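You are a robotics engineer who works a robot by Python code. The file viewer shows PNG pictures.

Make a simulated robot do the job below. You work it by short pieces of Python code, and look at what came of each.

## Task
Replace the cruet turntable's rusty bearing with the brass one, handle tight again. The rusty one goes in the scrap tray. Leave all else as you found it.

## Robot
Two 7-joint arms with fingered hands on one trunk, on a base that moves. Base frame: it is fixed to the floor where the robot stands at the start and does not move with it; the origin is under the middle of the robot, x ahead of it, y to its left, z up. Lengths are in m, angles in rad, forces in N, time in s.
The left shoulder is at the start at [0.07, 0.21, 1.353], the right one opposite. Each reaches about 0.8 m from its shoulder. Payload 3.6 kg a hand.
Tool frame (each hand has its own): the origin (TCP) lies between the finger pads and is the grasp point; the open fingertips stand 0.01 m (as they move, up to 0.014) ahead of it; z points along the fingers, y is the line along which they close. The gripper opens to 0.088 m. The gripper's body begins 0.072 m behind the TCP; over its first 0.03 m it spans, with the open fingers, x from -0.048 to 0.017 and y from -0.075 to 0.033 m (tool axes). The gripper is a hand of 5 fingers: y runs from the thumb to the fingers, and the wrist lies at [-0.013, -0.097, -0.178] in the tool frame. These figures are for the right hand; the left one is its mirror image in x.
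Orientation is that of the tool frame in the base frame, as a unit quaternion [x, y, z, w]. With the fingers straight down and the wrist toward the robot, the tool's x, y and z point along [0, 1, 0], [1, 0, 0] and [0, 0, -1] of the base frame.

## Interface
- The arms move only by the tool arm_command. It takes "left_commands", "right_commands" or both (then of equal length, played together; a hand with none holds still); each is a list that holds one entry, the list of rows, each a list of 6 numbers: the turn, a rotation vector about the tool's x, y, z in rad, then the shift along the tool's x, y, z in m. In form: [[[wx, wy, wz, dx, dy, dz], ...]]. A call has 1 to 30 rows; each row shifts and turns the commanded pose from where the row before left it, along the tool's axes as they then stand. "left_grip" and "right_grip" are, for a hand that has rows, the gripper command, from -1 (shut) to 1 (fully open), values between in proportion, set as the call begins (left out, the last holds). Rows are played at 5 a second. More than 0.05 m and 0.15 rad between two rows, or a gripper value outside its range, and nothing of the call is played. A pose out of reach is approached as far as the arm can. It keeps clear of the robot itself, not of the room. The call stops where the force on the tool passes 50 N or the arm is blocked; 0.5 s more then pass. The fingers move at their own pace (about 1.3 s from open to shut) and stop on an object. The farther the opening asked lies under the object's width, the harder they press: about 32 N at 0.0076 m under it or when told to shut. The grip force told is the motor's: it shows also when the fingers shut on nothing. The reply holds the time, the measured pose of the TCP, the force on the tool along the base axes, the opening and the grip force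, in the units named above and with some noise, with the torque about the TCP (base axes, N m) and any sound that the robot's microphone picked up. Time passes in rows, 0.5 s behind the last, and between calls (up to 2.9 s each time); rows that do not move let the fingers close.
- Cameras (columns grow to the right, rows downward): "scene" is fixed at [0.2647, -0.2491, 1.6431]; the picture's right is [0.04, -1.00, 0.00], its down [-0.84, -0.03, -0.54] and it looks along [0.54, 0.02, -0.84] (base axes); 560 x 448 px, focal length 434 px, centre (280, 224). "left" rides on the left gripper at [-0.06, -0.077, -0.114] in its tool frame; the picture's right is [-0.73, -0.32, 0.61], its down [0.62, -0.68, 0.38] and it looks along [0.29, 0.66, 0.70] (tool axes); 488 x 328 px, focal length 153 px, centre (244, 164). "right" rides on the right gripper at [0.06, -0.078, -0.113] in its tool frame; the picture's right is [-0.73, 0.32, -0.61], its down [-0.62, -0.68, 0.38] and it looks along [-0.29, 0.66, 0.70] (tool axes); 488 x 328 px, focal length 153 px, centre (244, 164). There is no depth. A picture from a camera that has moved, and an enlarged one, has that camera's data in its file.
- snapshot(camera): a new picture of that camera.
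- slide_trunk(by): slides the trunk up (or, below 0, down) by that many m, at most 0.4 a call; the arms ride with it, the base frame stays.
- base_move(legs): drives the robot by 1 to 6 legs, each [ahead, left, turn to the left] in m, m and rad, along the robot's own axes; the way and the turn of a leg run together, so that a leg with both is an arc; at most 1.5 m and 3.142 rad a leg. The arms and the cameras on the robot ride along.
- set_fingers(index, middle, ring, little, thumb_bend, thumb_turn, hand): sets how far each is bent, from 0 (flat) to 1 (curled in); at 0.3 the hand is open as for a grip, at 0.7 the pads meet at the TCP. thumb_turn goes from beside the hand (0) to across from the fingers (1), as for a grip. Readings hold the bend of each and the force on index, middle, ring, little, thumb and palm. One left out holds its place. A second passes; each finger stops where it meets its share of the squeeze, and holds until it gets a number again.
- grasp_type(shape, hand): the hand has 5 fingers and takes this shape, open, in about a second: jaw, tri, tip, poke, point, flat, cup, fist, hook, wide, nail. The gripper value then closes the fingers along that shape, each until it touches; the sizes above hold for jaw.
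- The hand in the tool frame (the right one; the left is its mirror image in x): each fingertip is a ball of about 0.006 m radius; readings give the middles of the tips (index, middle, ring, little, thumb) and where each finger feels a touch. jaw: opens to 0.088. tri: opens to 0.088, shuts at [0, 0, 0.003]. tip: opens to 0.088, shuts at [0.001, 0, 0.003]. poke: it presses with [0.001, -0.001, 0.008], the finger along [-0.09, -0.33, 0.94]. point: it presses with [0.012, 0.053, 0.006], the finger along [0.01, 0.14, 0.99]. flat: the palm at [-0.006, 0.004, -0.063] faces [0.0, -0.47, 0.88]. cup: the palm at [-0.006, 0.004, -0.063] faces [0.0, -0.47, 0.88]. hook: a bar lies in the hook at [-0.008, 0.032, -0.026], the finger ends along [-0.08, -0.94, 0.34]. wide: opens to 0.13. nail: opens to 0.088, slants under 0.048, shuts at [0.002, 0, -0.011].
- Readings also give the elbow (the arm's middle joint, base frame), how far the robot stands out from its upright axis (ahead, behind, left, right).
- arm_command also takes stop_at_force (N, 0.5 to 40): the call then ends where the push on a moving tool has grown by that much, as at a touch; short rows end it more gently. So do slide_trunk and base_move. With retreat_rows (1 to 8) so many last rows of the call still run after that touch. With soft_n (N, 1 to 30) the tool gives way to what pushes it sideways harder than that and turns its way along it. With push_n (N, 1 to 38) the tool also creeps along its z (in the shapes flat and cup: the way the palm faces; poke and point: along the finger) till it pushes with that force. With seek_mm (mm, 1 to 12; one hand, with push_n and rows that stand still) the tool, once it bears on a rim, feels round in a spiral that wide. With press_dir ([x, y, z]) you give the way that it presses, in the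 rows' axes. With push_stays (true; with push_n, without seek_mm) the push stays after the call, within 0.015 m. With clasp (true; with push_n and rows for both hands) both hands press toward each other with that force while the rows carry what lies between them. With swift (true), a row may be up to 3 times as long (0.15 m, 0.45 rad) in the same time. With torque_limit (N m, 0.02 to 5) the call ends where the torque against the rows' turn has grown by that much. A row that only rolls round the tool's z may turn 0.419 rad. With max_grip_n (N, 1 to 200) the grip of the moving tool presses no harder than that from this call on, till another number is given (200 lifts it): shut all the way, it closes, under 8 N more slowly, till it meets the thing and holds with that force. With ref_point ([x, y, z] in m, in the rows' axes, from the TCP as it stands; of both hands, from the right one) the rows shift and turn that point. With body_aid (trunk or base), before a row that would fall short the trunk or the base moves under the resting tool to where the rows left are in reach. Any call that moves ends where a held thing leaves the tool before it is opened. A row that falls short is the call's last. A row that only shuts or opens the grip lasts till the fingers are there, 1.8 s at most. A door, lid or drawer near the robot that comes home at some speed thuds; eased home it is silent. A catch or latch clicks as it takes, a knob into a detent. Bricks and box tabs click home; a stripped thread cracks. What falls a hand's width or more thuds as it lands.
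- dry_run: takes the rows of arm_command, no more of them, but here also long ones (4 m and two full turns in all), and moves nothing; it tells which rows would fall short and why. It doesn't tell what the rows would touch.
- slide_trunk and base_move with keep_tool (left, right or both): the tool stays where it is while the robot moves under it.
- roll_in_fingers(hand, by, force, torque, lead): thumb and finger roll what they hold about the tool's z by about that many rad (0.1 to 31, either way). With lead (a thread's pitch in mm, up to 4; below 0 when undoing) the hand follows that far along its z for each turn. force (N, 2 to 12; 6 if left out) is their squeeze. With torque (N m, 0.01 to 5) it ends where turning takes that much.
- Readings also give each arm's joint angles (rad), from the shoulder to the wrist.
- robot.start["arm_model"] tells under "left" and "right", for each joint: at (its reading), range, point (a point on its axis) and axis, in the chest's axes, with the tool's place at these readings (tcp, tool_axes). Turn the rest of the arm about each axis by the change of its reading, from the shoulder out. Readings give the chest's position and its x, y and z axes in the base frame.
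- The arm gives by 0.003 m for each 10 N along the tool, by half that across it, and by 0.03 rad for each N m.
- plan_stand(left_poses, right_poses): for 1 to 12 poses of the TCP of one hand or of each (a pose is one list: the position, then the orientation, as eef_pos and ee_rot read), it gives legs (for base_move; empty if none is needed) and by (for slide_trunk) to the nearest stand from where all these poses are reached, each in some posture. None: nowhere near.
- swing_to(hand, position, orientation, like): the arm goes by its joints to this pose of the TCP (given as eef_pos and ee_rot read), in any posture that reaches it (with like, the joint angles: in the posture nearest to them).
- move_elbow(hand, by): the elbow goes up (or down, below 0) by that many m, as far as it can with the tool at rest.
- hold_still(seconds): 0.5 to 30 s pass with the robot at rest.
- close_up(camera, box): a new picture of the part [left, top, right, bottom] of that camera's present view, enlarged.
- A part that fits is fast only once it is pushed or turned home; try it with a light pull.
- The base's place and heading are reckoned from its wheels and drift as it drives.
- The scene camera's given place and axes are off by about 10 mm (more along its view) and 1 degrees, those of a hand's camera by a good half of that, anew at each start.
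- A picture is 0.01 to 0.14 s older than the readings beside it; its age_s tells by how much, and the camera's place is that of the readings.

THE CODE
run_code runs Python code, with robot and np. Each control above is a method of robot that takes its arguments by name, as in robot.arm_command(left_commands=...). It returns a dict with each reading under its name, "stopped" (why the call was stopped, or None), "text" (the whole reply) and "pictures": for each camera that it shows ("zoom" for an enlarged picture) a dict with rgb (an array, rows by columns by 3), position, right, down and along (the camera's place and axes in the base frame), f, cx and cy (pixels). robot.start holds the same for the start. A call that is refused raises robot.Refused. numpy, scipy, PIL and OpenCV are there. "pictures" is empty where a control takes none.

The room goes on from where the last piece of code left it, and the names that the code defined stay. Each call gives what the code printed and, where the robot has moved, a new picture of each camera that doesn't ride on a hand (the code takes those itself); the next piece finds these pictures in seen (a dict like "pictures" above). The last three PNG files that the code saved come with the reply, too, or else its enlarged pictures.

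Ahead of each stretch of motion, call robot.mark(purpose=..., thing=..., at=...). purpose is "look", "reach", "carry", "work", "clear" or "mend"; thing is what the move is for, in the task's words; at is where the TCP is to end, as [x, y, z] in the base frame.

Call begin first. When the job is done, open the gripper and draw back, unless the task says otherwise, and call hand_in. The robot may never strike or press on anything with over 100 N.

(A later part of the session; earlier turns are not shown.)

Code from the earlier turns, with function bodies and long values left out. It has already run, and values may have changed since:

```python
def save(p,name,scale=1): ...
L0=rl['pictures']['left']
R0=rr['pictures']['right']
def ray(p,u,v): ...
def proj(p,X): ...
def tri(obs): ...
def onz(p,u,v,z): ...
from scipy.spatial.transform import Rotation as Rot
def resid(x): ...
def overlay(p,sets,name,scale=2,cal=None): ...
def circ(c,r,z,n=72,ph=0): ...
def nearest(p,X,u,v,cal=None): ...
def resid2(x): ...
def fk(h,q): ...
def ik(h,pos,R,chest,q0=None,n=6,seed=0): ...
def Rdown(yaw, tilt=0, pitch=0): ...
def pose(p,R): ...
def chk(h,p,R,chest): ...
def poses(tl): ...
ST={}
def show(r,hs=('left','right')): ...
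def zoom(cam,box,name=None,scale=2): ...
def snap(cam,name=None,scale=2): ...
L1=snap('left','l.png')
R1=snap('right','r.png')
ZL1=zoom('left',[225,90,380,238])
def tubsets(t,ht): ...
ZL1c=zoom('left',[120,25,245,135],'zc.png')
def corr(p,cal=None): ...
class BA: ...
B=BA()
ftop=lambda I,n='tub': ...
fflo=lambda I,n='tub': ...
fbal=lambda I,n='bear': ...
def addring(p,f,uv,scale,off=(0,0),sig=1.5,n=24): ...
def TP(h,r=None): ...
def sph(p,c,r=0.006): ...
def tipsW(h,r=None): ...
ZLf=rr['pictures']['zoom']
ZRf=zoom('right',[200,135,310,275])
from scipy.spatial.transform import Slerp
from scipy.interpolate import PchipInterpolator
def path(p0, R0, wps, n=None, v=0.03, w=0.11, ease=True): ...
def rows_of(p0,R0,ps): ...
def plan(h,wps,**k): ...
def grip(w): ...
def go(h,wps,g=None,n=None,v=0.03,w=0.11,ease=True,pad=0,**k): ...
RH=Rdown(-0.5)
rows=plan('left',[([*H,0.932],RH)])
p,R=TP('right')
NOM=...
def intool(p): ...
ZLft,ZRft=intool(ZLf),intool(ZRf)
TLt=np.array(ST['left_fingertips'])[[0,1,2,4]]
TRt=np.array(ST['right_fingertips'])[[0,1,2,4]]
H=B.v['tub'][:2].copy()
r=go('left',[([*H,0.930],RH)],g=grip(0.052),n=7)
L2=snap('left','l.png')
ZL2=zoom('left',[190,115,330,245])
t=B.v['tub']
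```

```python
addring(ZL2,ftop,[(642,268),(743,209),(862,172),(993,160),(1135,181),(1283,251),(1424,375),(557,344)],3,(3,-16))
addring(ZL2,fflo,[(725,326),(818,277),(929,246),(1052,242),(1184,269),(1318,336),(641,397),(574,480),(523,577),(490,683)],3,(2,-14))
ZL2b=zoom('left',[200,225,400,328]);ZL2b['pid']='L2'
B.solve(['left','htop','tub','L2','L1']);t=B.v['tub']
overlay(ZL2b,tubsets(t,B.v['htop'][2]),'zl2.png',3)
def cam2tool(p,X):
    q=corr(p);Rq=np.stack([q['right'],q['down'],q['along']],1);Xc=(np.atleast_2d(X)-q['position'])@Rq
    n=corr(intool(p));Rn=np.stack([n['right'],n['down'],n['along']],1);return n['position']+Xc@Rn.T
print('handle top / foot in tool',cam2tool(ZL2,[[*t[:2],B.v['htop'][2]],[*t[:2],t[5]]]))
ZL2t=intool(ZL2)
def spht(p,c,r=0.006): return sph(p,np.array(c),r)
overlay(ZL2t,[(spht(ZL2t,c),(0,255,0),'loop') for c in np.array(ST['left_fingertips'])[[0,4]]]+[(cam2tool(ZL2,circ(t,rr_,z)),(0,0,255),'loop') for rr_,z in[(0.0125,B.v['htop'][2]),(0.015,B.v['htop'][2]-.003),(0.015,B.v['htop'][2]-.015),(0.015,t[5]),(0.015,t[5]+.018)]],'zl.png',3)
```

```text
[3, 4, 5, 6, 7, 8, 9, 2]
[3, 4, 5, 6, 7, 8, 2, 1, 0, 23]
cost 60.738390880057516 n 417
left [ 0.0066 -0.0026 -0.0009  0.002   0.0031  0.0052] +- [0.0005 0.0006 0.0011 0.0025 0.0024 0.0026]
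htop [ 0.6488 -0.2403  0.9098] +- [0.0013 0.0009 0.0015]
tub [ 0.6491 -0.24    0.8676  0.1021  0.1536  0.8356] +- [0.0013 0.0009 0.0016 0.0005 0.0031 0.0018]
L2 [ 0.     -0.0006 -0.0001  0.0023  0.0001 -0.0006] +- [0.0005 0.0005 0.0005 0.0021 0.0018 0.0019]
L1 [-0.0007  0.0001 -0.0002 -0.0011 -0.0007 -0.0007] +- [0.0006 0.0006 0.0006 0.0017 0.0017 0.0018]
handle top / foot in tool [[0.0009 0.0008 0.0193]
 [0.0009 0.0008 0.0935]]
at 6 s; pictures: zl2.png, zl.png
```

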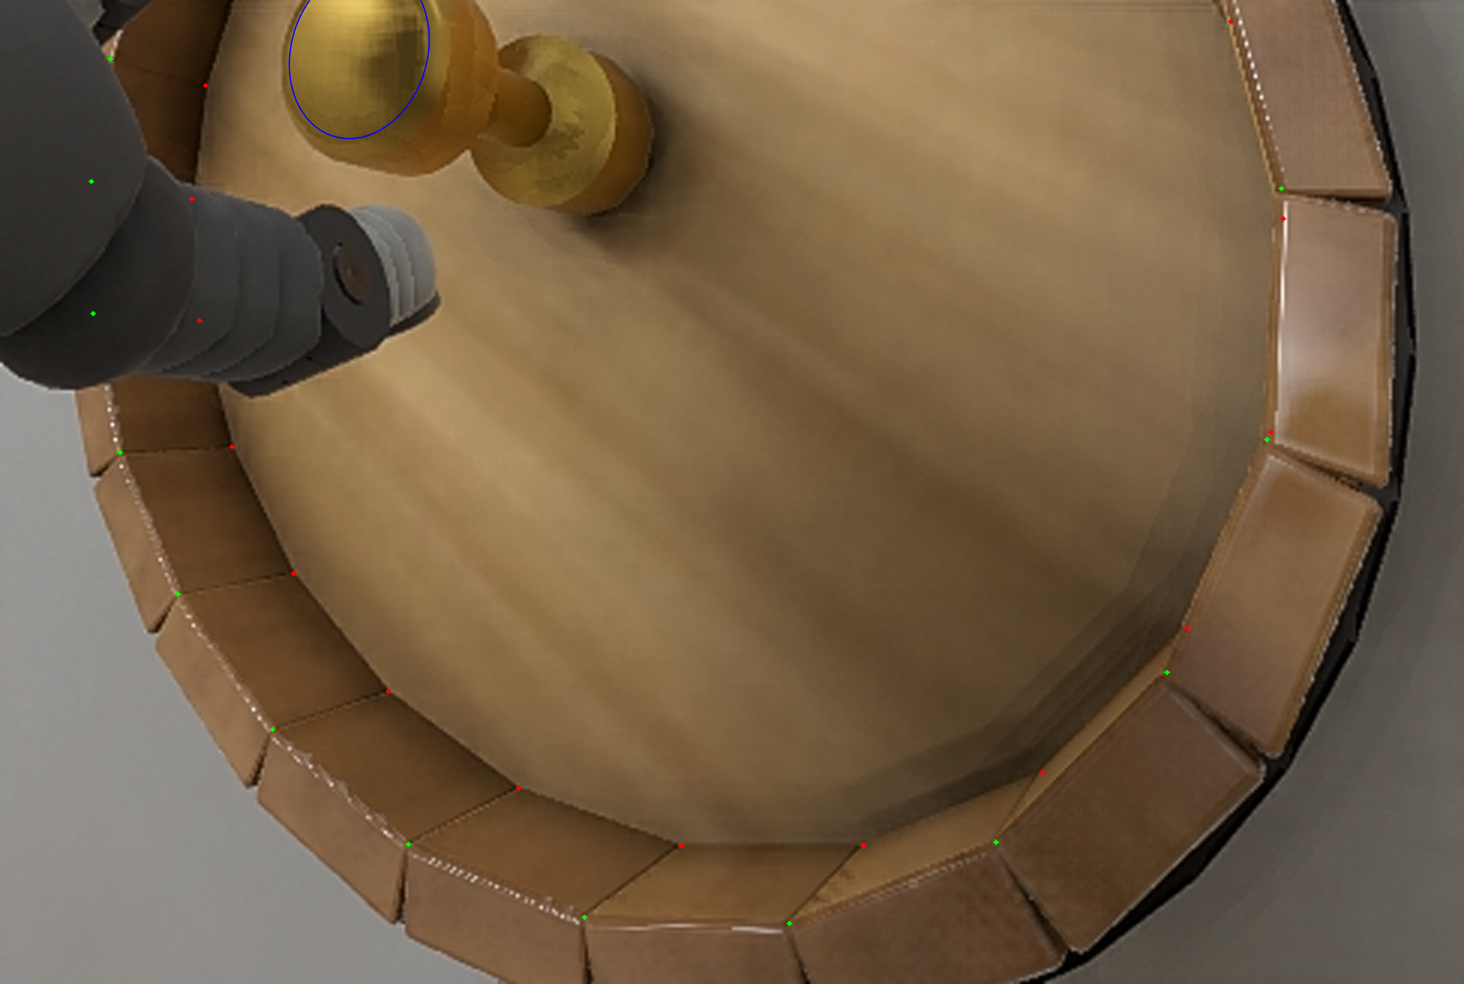

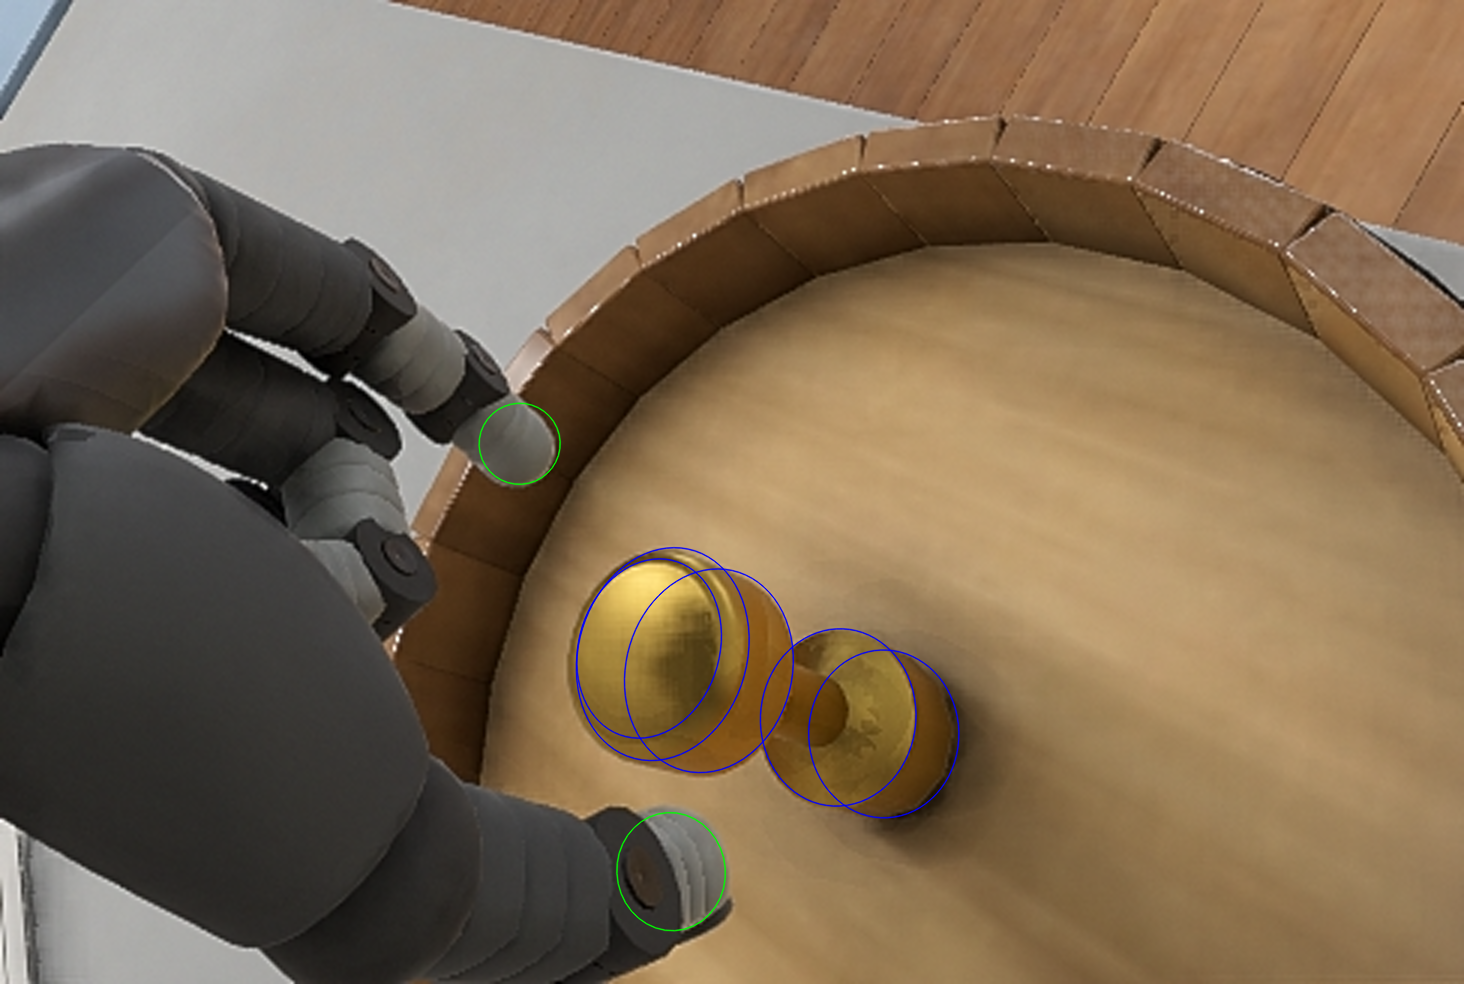

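```python
def rel(h,d,n=3,g=None,wv=(0,0,0),pad=0,**k):
    u=np.arange(0,n+1)/n;u=0.5*u+0.5*(u*u*(3-2*u));du=np.diff(u)
    rows=[[float(a) for a in np.r_[np.array(wv)*q,np.array(d)*q]] for q in du]+[[0]*6]*pad
    a={h+'_commands':[rows]}
    if g is not None:a[h+'_grip']=g
    r=robot.arm_command(**a,**k);show(r,(h,));return r
r=rel('left',[0.0012,0.001,0.025],n=4,g=grip(0.040));print(r['left_fingertips'])
ZL3=zoom('left',[205,160,305,240],'zl_a.png',2);ZL3['pid']='L3'
robot.mark(purpose='work',thing='handle of the cruet turntable (unscrew)',at=[*map(float,H),0.906])
r=robot.roll_in_fingers(hand='left',by=-2.0,force=10,torque=1.0,lead=-1.5);show(r,('left',));print(r['left_fingertips'],r['left_finger forces'])
ZL4=zoom('left',[205,160,305,240],'zl_b.png',2);ZL4['pid']='L4'
```

```text
t 7.0 stopped: None
left pos [0.649, -0.2414, 0.9052] rot [0.86, 0.511, -0.001, -0.003] F [-0.5, -0.7, -0.6] T [-0.03, -0.04, 0.02] open 0.0378 grip 0.1
  | left joints allow a turn about the tool's z of: [1.222, -0.698]
[[0.0008, 0.0253, 0.0037], [0.0076, -0.0026, -0.0393], [0.0212, -0.0053, -0.0461], [0.03, -0.0072, -0.0523], [0.0003, -0.0264, 0.0029]]
t 32.4 stopped: None
left pos [0.6601, -0.2331, 0.9033] rot [0.84, 0.543, 0.003, -0.002] F [0.2, -0.7, 0.5] T [-0.01, -0.02, 0.02] open 0.0354 grip 0.2
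  | fingers rolled: -2.007
  | strokes: 2
[[-0.0005, 0.0222, 0.0033], [0.0073, -0.0032, -0.0402], [0.0211, -0.0058, -0.0469], [0.031, -0.0064, -0.0527], [0.0004, -0.0241, 0.0025]] [0.0, 0.1, 0.0, 0.1, 0.2, 0.0]
at 32 s; pictures: scene, zl_a.png, zl_b.png
```

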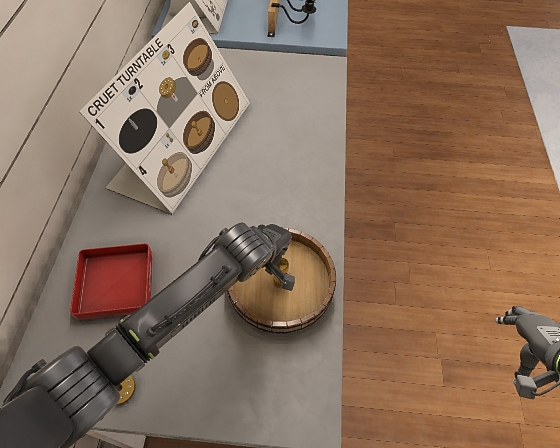

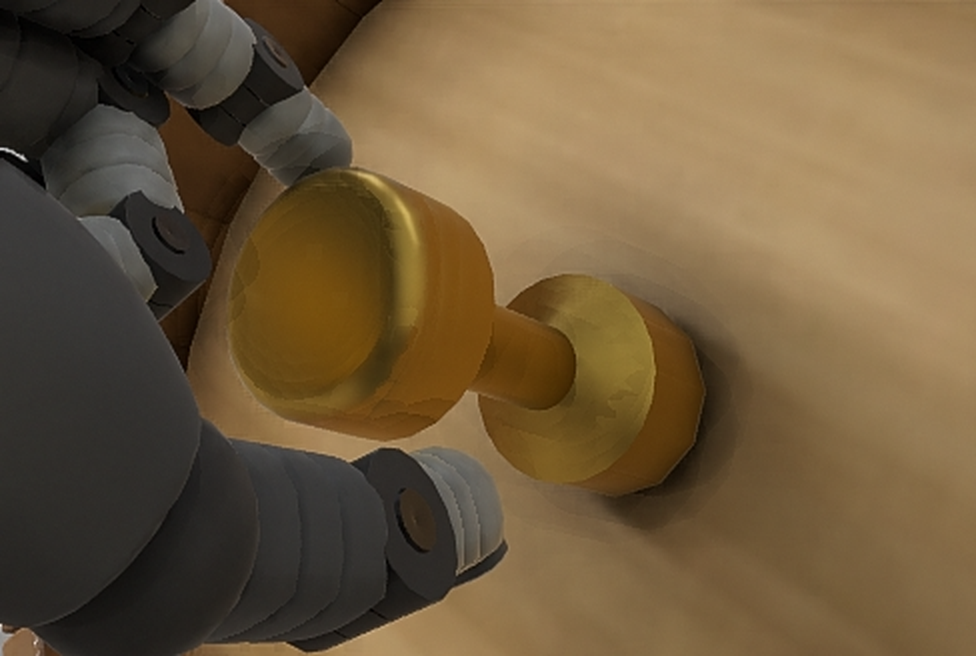

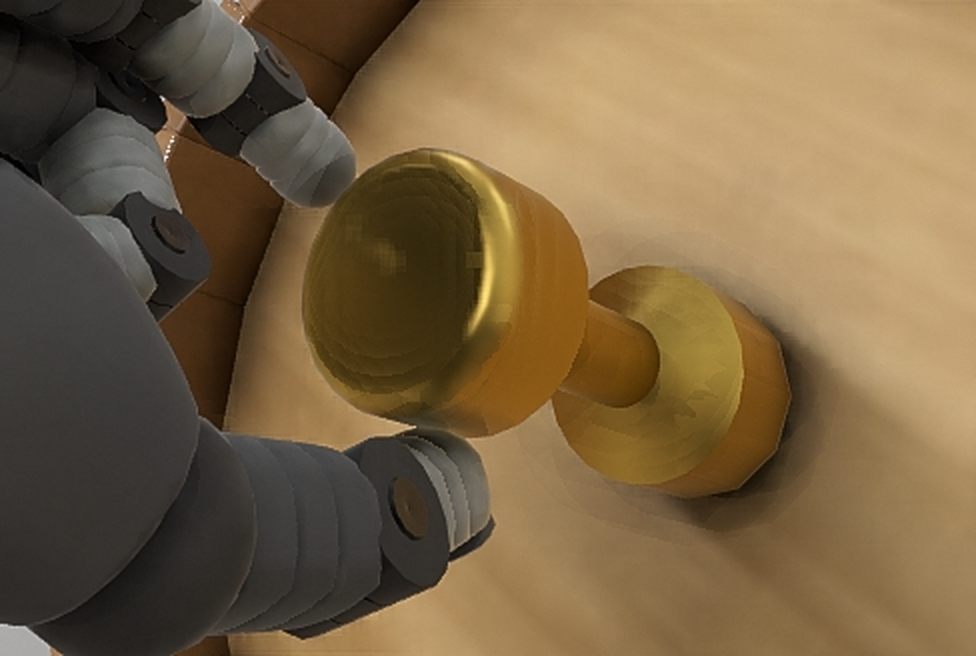

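```python
print(r['text'])
ZS2=zoom('scene',[215,220,345,340]);t=B.v['tub']
overlay(ZS2,tubsets(t,B.v['htop'][2]),'zs.png',2)
ZL4b=zoom('left',[190,120,440,328]);ZL4b['pid']='L4'
overlay(ZL4b,tubsets(t,B.v['htop'][2]),'zl.png',3)
print(robot.dry_run(left_commands=[[[0,0,0,0,0,0]]])['text'],tipsW('left'))
```

```text
time_s: 32.4
left_eef_pos: [0.6601, -0.2331, 0.9033]
left_ee_rot: [0.84, 0.543, 0.003, -0.002]
left_contact_force: [0.2, -0.7, 0.5]
left_mean force: [0.86, 0.81, 0.44]
left_torque: [-0.01, -0.02, 0.02]
left_opening: 0.0354
left_finger_force: 0.2
left_shape: tip
left_bend: [0.54, 0.93, 0.95, 0.97, 0.54, 1.0]
left_finger forces: [0.0, 0.1, 0.0, 0.1, 0.2, 0.0]
left_fingertips: [[-0.0005, 0.0222, 0.0033], [0.0073, -0.0032, -0.0402], [0.0211, -0.0058, -0.0469], [0.031, -0.0064, -0.0527], [0.0004, -0.0241, 0.0025]]
left_joint angles: [0.571, 0.035, -0.829, 1.199, 0.199, -0.974, 0.386]
left_elbow: [0.3492, 0.0044, 1.1055]
right_eef_pos: [0.4825, -0.6132, 0.9738]
right_ee_rot: [0.706, 0.708, 0.0, -0.002]
right_contact_force: [0.4, -0.1, -0.8]
right_mean force: [0.01, 0.2, 0.02]
right_torque: [0.0, -0.01, 0.03]
right_opening: 0.0878
right_finger_force: 0.2
right_shape: jaw
right_bend: [0.3, 0.3, 0.3, 0.3, 0.3, 0.97]
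right_finger forces: [0.0, 0.0, 0.1, 0.1, 0.0, 0.0]
right_fingertips: [[0.0045, 0.0487, 0.0026], [-0.0095, 0.0498, 0.0025], [-0.0227, 0.0496, 0.0003], [-0.0359, 0.0481, -0.0158], [0.0004, -0.0502, 0.0015]]
right_joint angles: [-0.52, 1.742, -0.344, 2.021, 0.147, -0.386, 1.595]
right_elbow: [0.2135, -0.7055, 1.3756]
trunk travel left (down, up): [-0.889, 0.051]
robot x, y, heading: [0.098, -0.1946, -0.001]
stands out: [0.604, 0.267, 0.276, 0.584]
chest position: [0.0996, -0.1965, 1.3535]
chest axes: [[1.0, 0.0025, -0.0021], [-0.0025, 1.0, 0.0017], [0.0021, -0.0017, 1.0]]
fingers rolled: -2.007
strokes: 2
every row is in reach
left fingertips at the last pose, as now bent (base frame): [[0.68, -0.242, 0.901], [0.659, -0.226, 0.944], [0.662, -0.212, 0.951], [0.666, -0.203, 0.957], [0.637, -0.223, 0.902]] [[ 0.6801 -0.2426  0.9   ]
 [ 0.6601 -0.2254  0.9436]
 [ 0.6633 -0.2118  0.9504]
 [ 0.6668 -0.2026  0.9562]
 [ 0.6383 -0.2228  0.9008]]
at 32 s; pictures: scene, zs.png, zl.png
```

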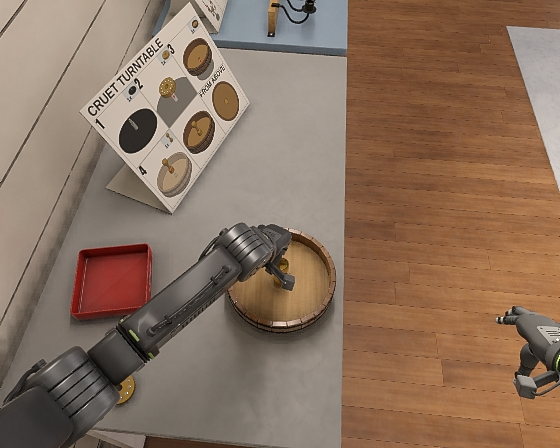

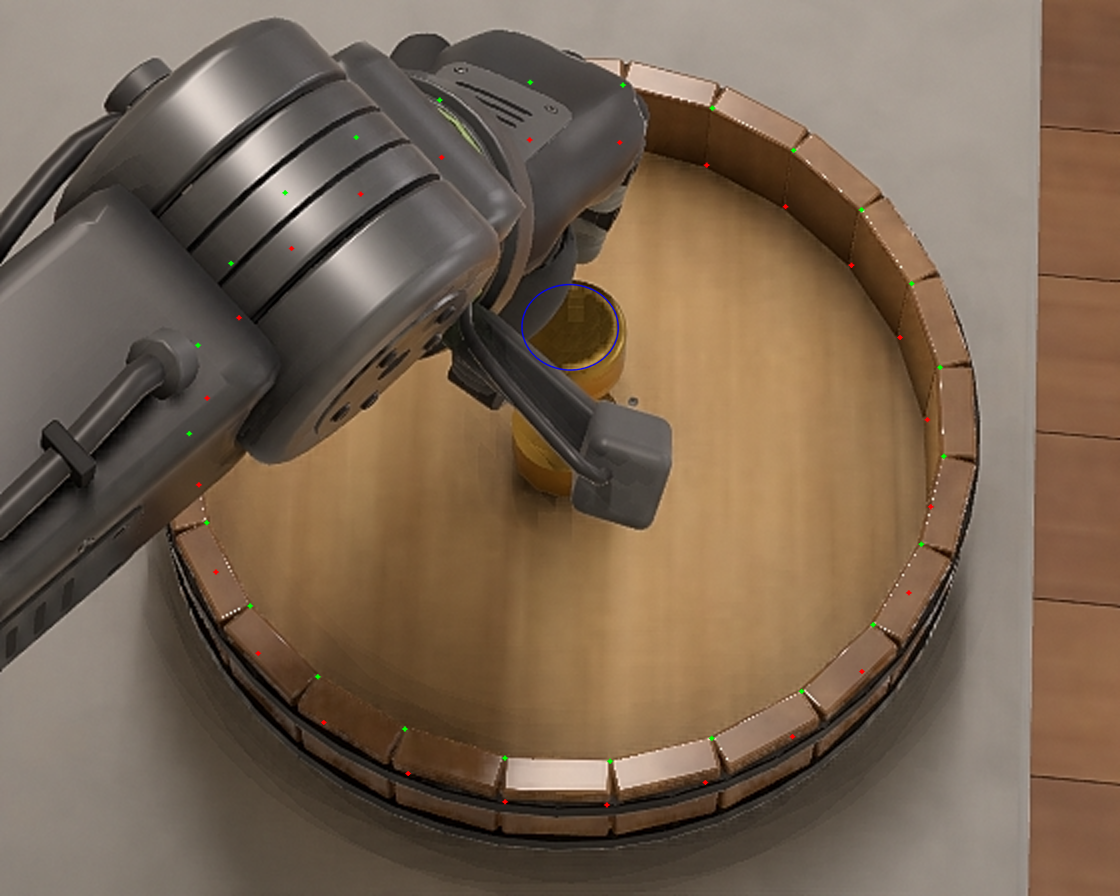

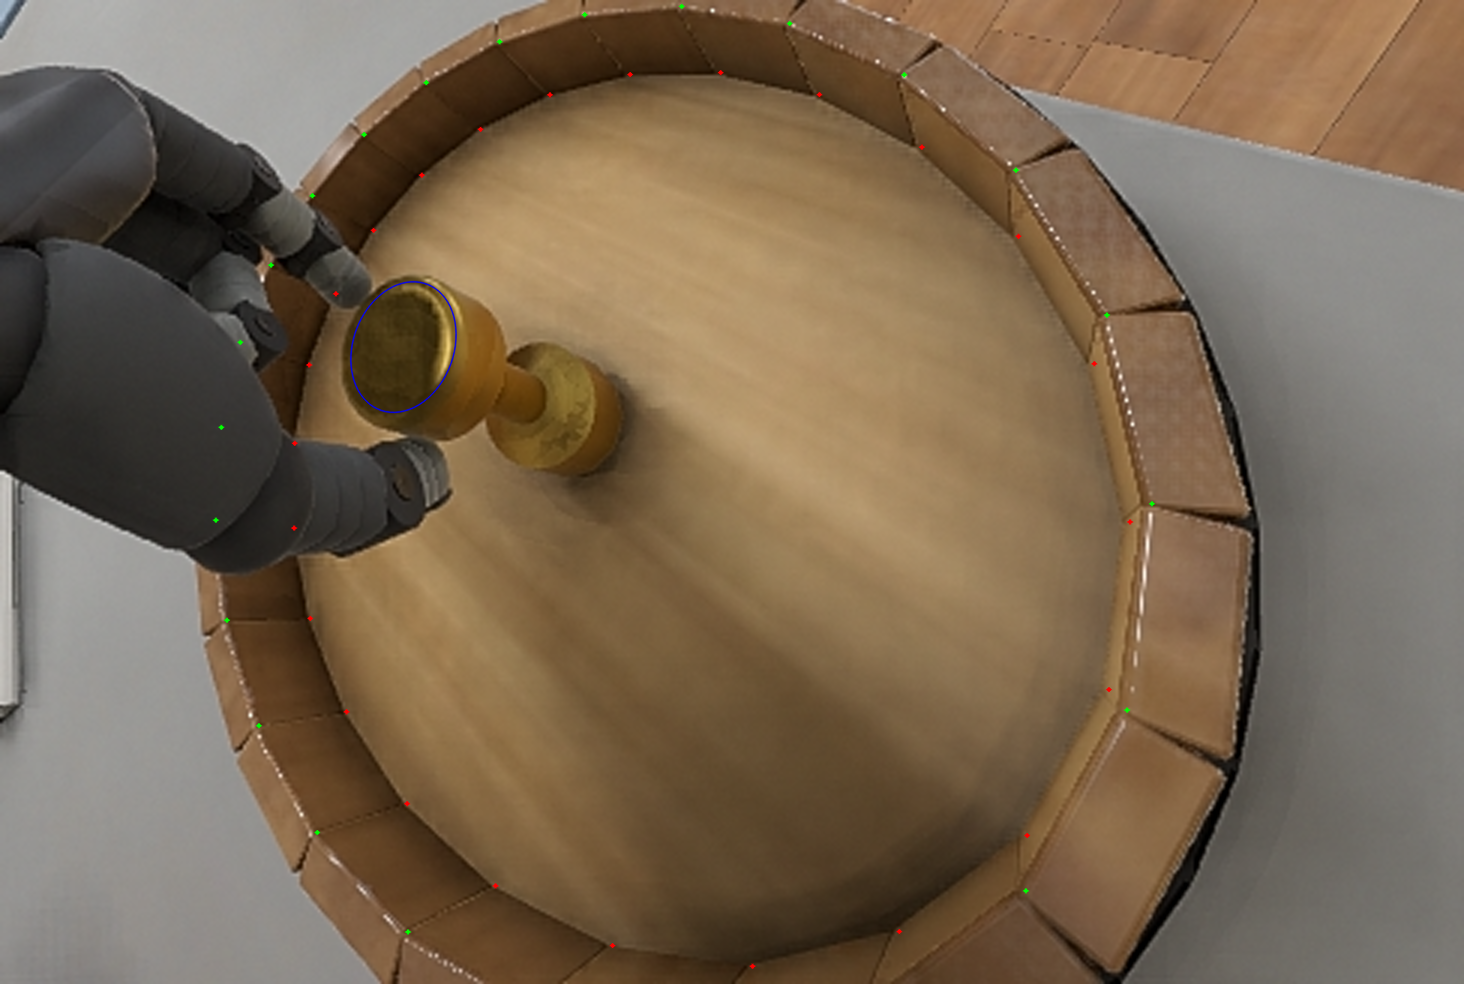

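```python
ht=B.v['htop'][2]
k=cam2tool(ZL4b,[[*t[:2],ht],[*t[:2],t[5]]]);print(k, cam2tool(ZL3,[[*t[:2],ht]]))
robot.mark(purpose='mend',thing='handle of the cruet turntable',at=[0.6492,-0.241,0.904])
p,R=TP('left');Rt=Rdown(-0.5)
tgt=p+R@np.array([k[0,0],k[0,1]+0.0007,0]);tgt[2]=0.9045;print(tgt)
r=go('left',[(tgt,Rt)],g=grip(0.040),n=3)
ZL5=zoom('left',[205,160,305,240]);ZL5['pid']='L5'
def hsets(c,dz=0,col=(0,0,255)): return [(circ(c,rr_,z+dz),col,'loop') for rr_,z in[(0.0125,ht),(0.0152,ht-.003),(0.0152,ht-.015),(0.0147,t[5]),(0.0147,t[5]+.018)]]
overlay(ZL5,hsets(t),'zl.png',3);overlay(ZL3,hsets(t),'zl3.png',3)
print(cam2tool(ZL5,[[*t[:2],ht]]))
```

```text
[[-0.0116 -0.006  -0.0058]
 [-0.0119 -0.0062  0.0684]] [[ 0.0002  0.0006 -0.004 ]]
[ 0.6505 -0.2415  0.9045]
t 33.4 stopped: None
left pos [0.6494, -0.2403, 0.9054] rot [0.858, 0.513, 0.001, 0.003] F [0.2, -0.2, 0.3] T [0.02, 0.01, 0.02] open 0.0396 grip 0.1
  | left joints allow a turn about the tool's z of: [1.222, -0.698]
  err mm [-1.1  1.2  0.9] rot [-0.0041 -0.0048  0.007 ]
[[-0.0004 -0.0013 -0.0052]]
at 33 s; pictures: scene, zl.png, zl3.png
```

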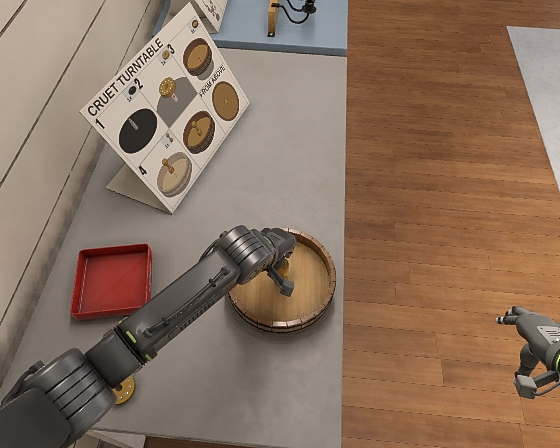

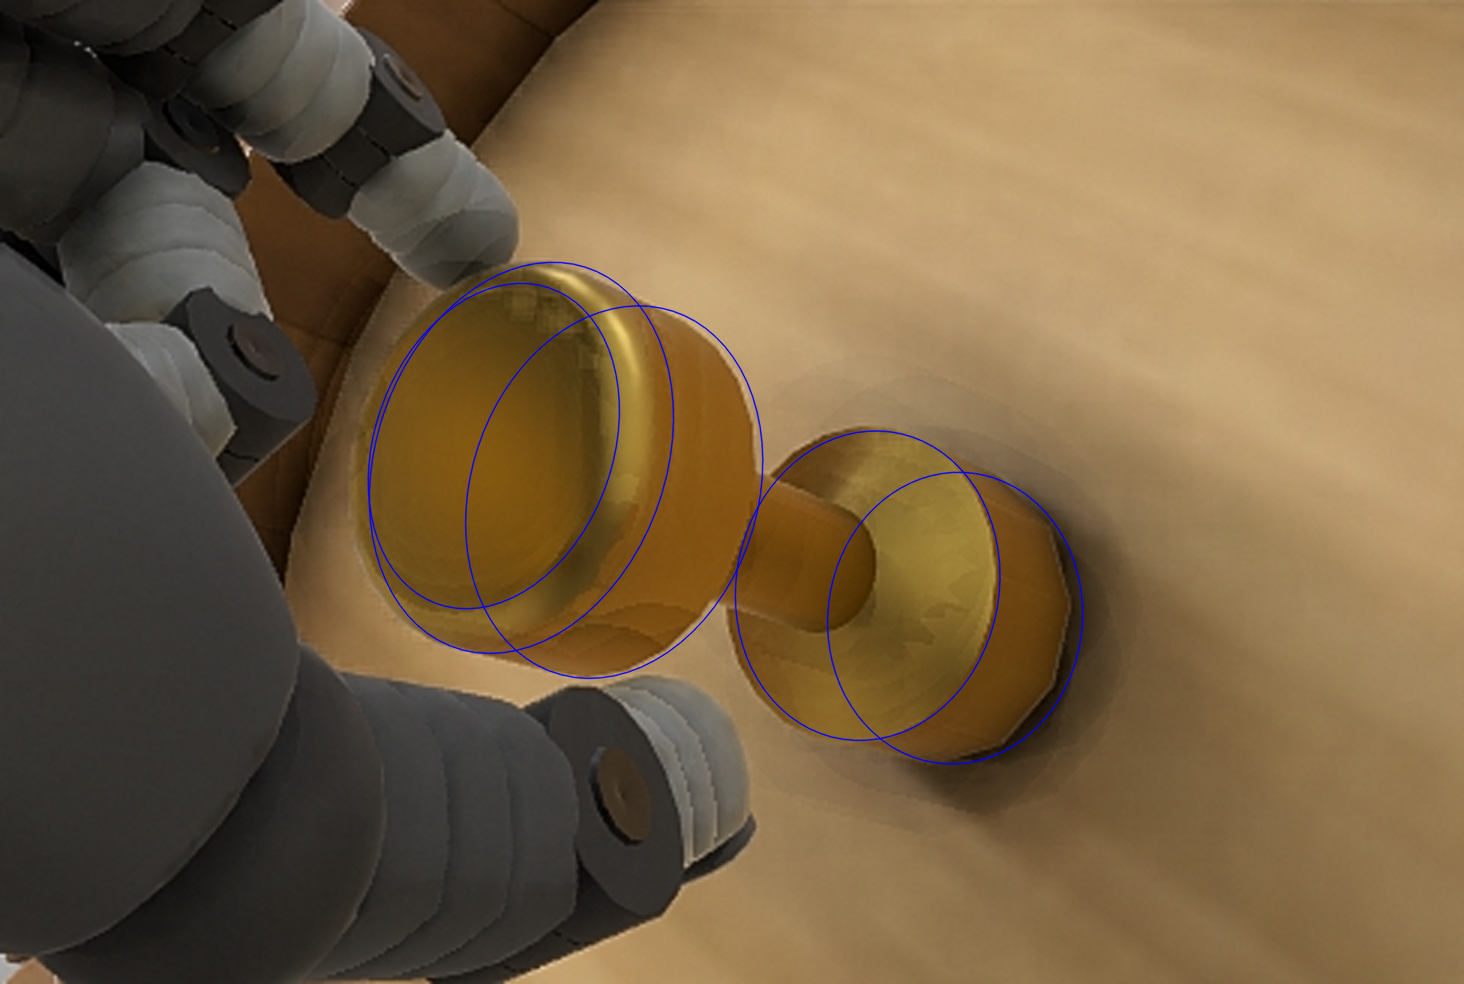

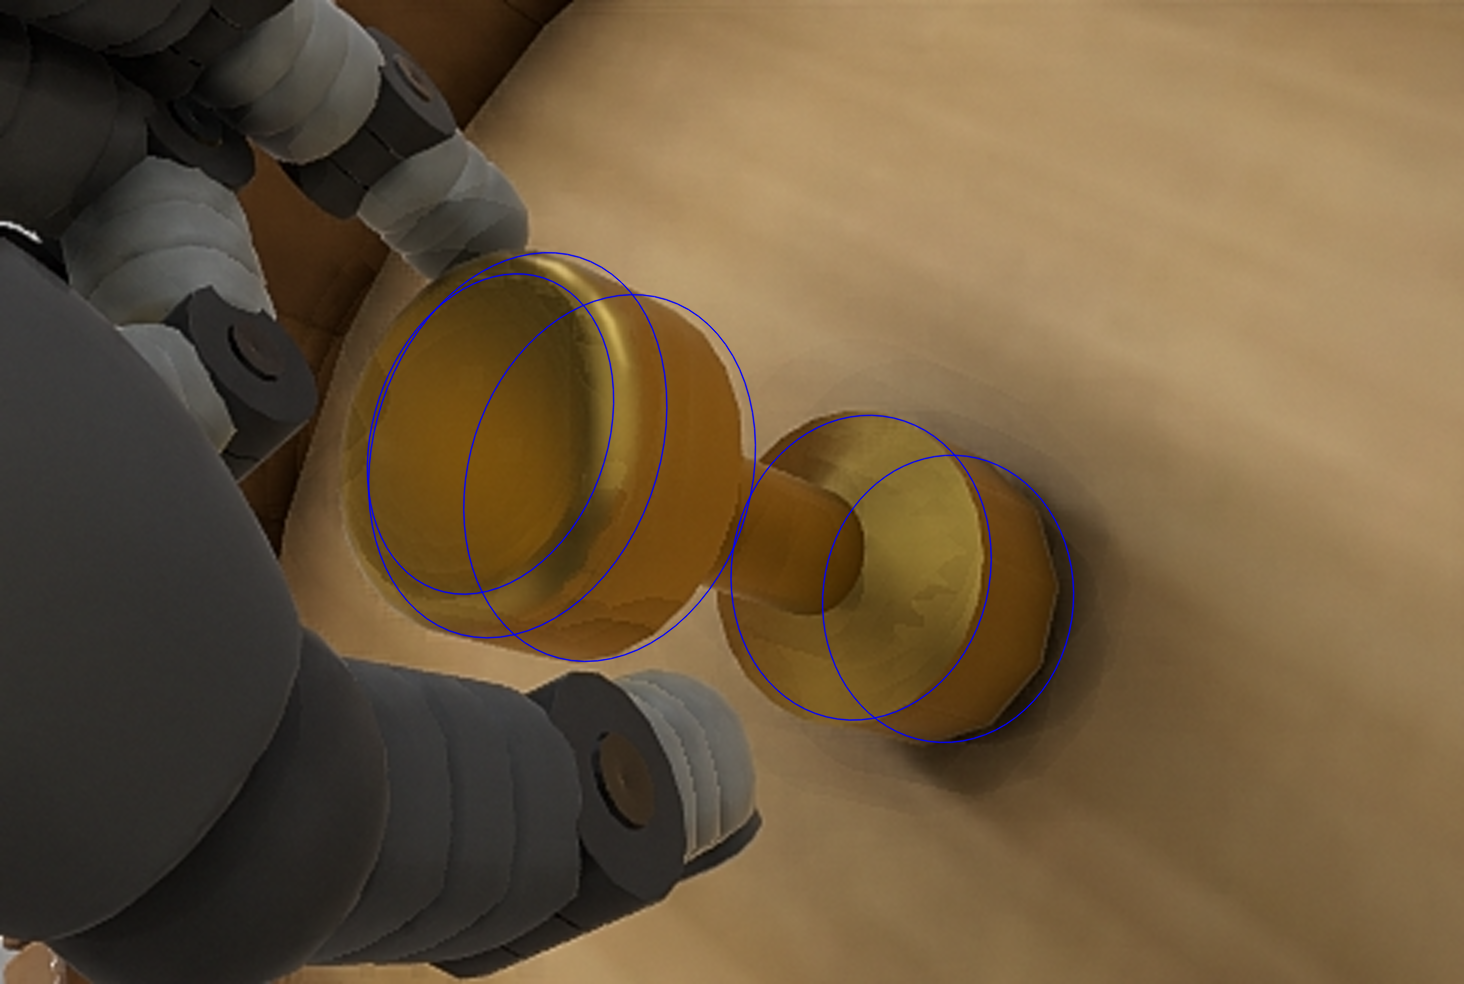

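```python
robot.mark(purpose='work',thing='handle of the cruet turntable (unscrew)',at=[0.6494,-0.2405,0.905])
r=robot.arm_command(left_commands=[[[0]*6]],left_grip=-1);show(r,('left',));print(r['left_fingertips'],r['left_finger forces']);print([l for l in r['text'].split('\n') if 'touch' in l])
ZL6=zoom('left',[205,160,305,240],'zl_a.png',2);ZL6['pid']='L6'
```

```text
t 35.0 stopped: None
left pos [0.6501, -0.2407, 0.9042] rot [0.858, 0.513, 0.0, 0.003] F [-2.1, 1.2, -0.2] T [-0.03, 0.01, -0.01] open 0.0209 grip 32.3
  | left joints allow a turn about the tool's z of: [1.222, -0.698]
[[0.0, 0.0159, 0.0031], [0.0071, -0.0033, -0.0451], [0.0211, -0.0067, -0.0507], [0.0312, -0.0057, -0.0558], [0.0004, -0.0182, 0.0017]] [26.8, 0.1, 0.0, 0.0, 29.4, 0.1]
['left_touch: [[-0.0007, 0.0142, 0.0034], -, -, -, [-0.0001, -0.0145, 0.002]]']
at 35 s; pictures: scene, zl_a.png
```

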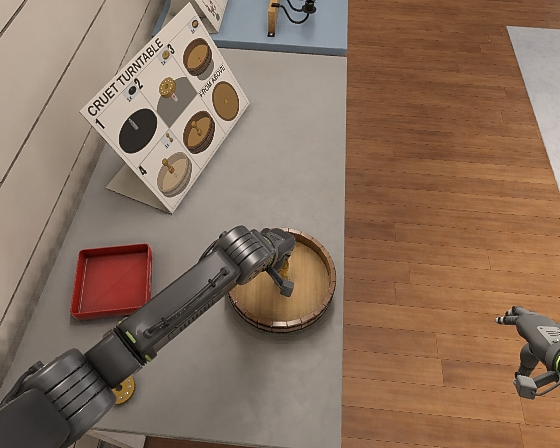

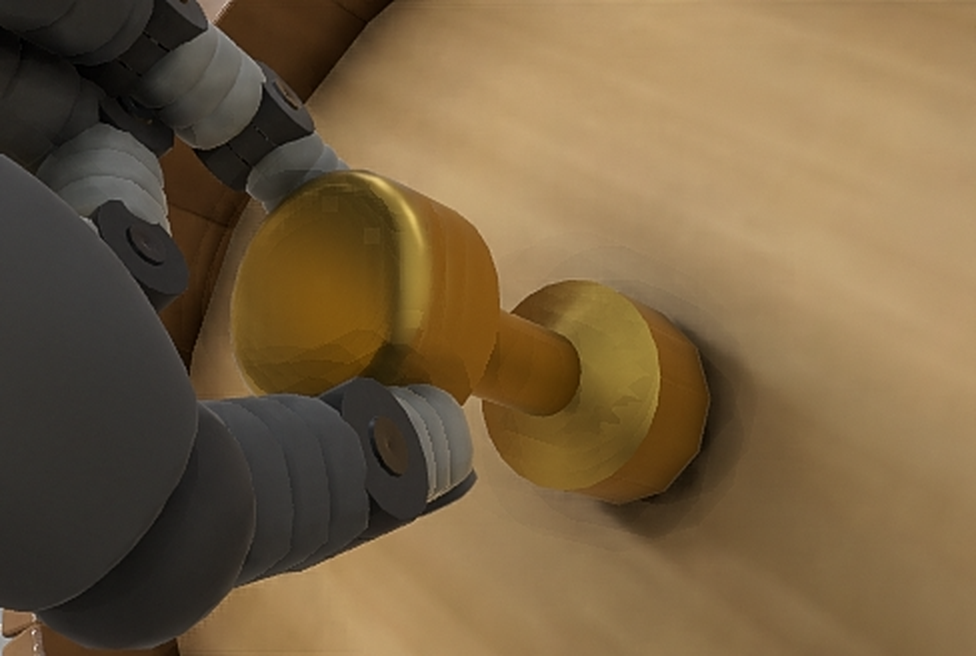

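```python
def fing(r,h='left'):
    print('  tips',r[h+'_fingertips'],'ff',r[h+'_finger forces'],[l for l in r['text'].split('\n') if l.startswith(h+'_touch') or l.startswith(h+'_mean')])
r=robot.arm_command(left_commands=[[[0,0,-0.0625,0,0,0]]*4],torque_limit=1.0);show(r,('left',));fing(r)
ZL7=zoom('left',[205,160,305,240],'zl_b.png',2);ZL7['pid']='L7'
```

```text
t 36.4 stopped: None
left pos [0.6494, -0.2426, 0.9055] rot [0.791, 0.612, -0.001, 0.002] F [-3.1, -0.7, 0.8] T [-0.07, 0.0, -0.12] open 0.0209 grip 32.0
  | left joints allow a turn about the tool's z of: [1.396, -0.349]
  tips [[-0.001, 0.0166, 0.0034], [0.0062, -0.002, -0.0491], [0.021, -0.0036, -0.0548], [0.0302, -0.0054, -0.0584], [0.0048, -0.0177, 0.0017]] ff [27.8, 0.0, 0.0, 0.0, 30.2, 0.0] ['left_touch: [[-0.0016, 0.0142, 0.003], -, -, -, [0.0047, -0.0146, 0.0016]]']
at 36 s; pictures: scene, zl_b.png
```

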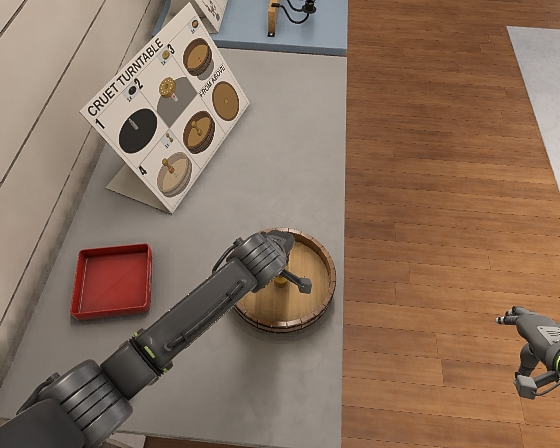

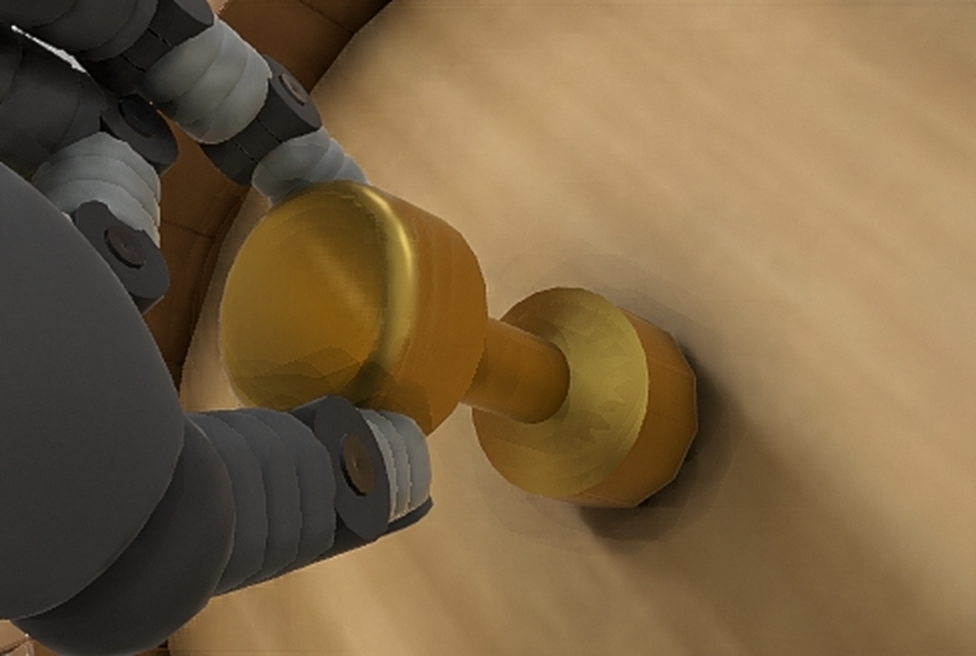

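```python
r=robot.arm_command(left_commands=[[[0,0,-0.05,0.0003,0,0]]*4+[[0]*6]*2],torque_limit=1.0,max_grip_n=17);show(r,('left',));fing(r)
ZL8=zoom('left',[205,160,305,240],'zl_b.png',2);ZL8['pid']='L8'
```

```text
t 38.0 stopped: None
left pos [0.65, -0.2405, 0.9053] rot [0.727, 0.687, 0.001, 0.002] F [0.0, 3.0, -0.1] T [-0.01, -0.04, -0.31] open 0.0209 grip 17.0
  | left joints allow a turn about the tool's z of: [1.571, -0.524]
  tips [[0.0003, 0.0166, 0.0027], [0.0062, -0.002, -0.0491], [0.021, -0.0036, -0.0548], [0.0302, -0.0054, -0.0584], [0.0029, -0.0188, 0.0012]] ff [16.4, 0.1, 0.0, 0.0, 19.9, 0.0] ['left_mean force: [0.89, 3.64, 0.22]', 'left_touch: [[0.0, 0.0128, 0.0031], -, -, -, [0.0018, -0.0156, 0.0026]]']
at 38 s; pictures: scene, zl_b.png
```

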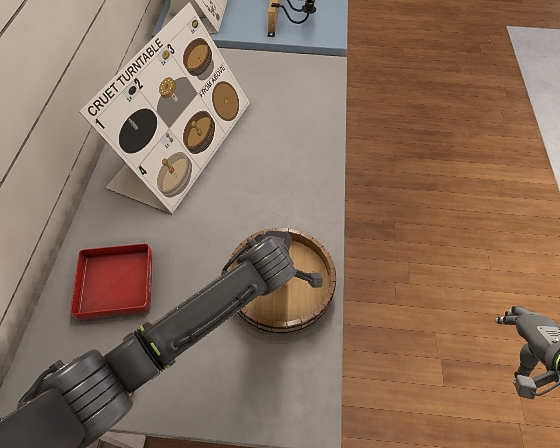

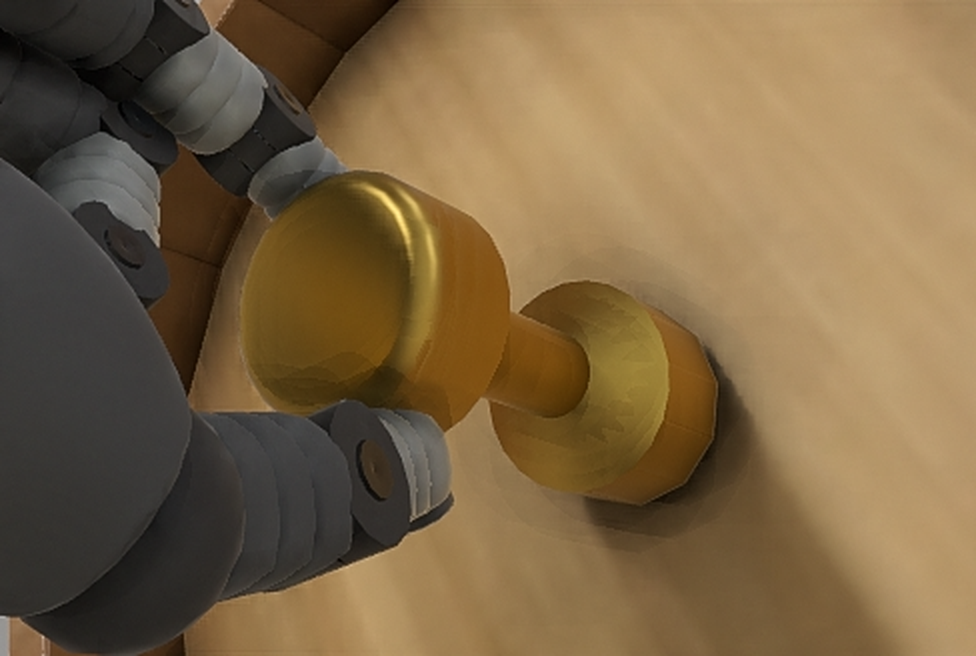

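```python
r=robot.arm_command(left_commands=[[[0,0,-0.05,0.0001,0,0]]*4+[[0]*6]*2],torque_limit=1.0,max_grip_n=24);show(r,('left',));fing(r)
ZL9=zoom('left',[205,160,305,240],'zl_b.png',2);ZL9['pid']='L9'
```

```text
t 39.3 stopped: None
left pos [0.6483, -0.236, 0.9054] rot [0.651, 0.759, 0.001, 0.001] F [-6.1, 10.3, 1.0] T [0.03, 0.03, -0.03] open 0.0196 grip 23.8
  | left joints allow a turn about the tool's z of: [1.745, -0.349]
  tips [[0.0003, 0.0166, 0.0027], [0.0062, -0.002, -0.0491], [0.021, -0.0036, -0.0548], [0.0302, -0.0054, -0.0584], [-0.0069, -0.0193, 0.0021]] ff [21.0, 0.0, 0.0, 0.0, 22.7, 0.0] ['left_mean force: [-5.63, 10.54, 1.11]', 'left_touch: [[-0.0015, 0.0126, 0.0023], -, -, -, [-0.0063, -0.0157, 0.0024]]']
at 39 s; pictures: scene, zl_b.png
```

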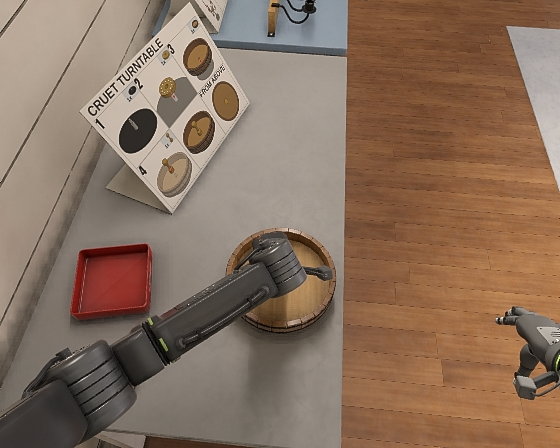

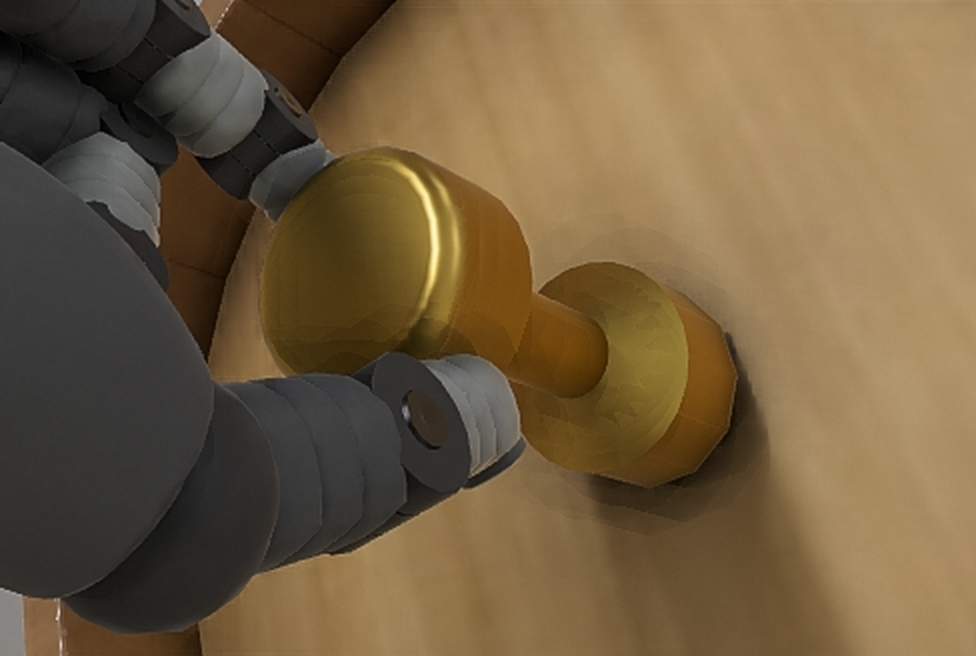

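```python
def cmdpose(h):
    # commanded TCP from a dry run (moves nothing)
    r=robot.dry_run(**{h+'_commands':[[[0]*6]]});k=[q for q in r if q.startswith(h+' fingertips at')][0]
    W=np.array(r[k]);T=np.array(ST[h+'_fingertips']);p,R=TP(h)
    return (W-T@R.T).mean(0)
print('cmd',cmdpose('left'))
r=robot.arm_command(left_commands=[[[0]*6]*2+[[0,0,a,0,0,0] for a in (0.08,0.14,0.17,0.14,0.08,0.04)]],left_grip=grip(0.040),max_grip_n=200);show(r,('left',));fing(r);print('cmd',cmdpose('left'))
ZL10=zoom('left',[205,160,305,240]);ZL10['pid']='L10'
overlay(ZL10,hsets(t),'zl.png',3)
ZS3=zoom('scene',[215,220,345,340]);overlay(ZS3,tubsets(t,ht),'zs.png',2)
```

```text
cmd [ 0.6497 -0.2398  0.9051]
t 42.5 stopped: None
left pos [0.6509, -0.2397, 0.9047] rot [0.859, 0.512, 0.001, 0.001] F [0.0, 0.0, -1.2] T [0.02, 0.02, -0.02] open 0.04 grip 0.0
  | left joints allow a turn about the tool's z of: [1.222, -1.047]
  tips [[-0.0001, 0.0258, 0.0025], [0.008, -0.0036, -0.0403], [0.0216, -0.0064, -0.0455], [0.0299, -0.0074, -0.0519], [0.0004, -0.0267, 0.003]] ff [0.1, 0.0, 0.0, 0.0, 0.0, 0.0] []
cmd [ 0.65   -0.2399  0.9052]
at 43 s; pictures: scene, zl.png, zs.png
```

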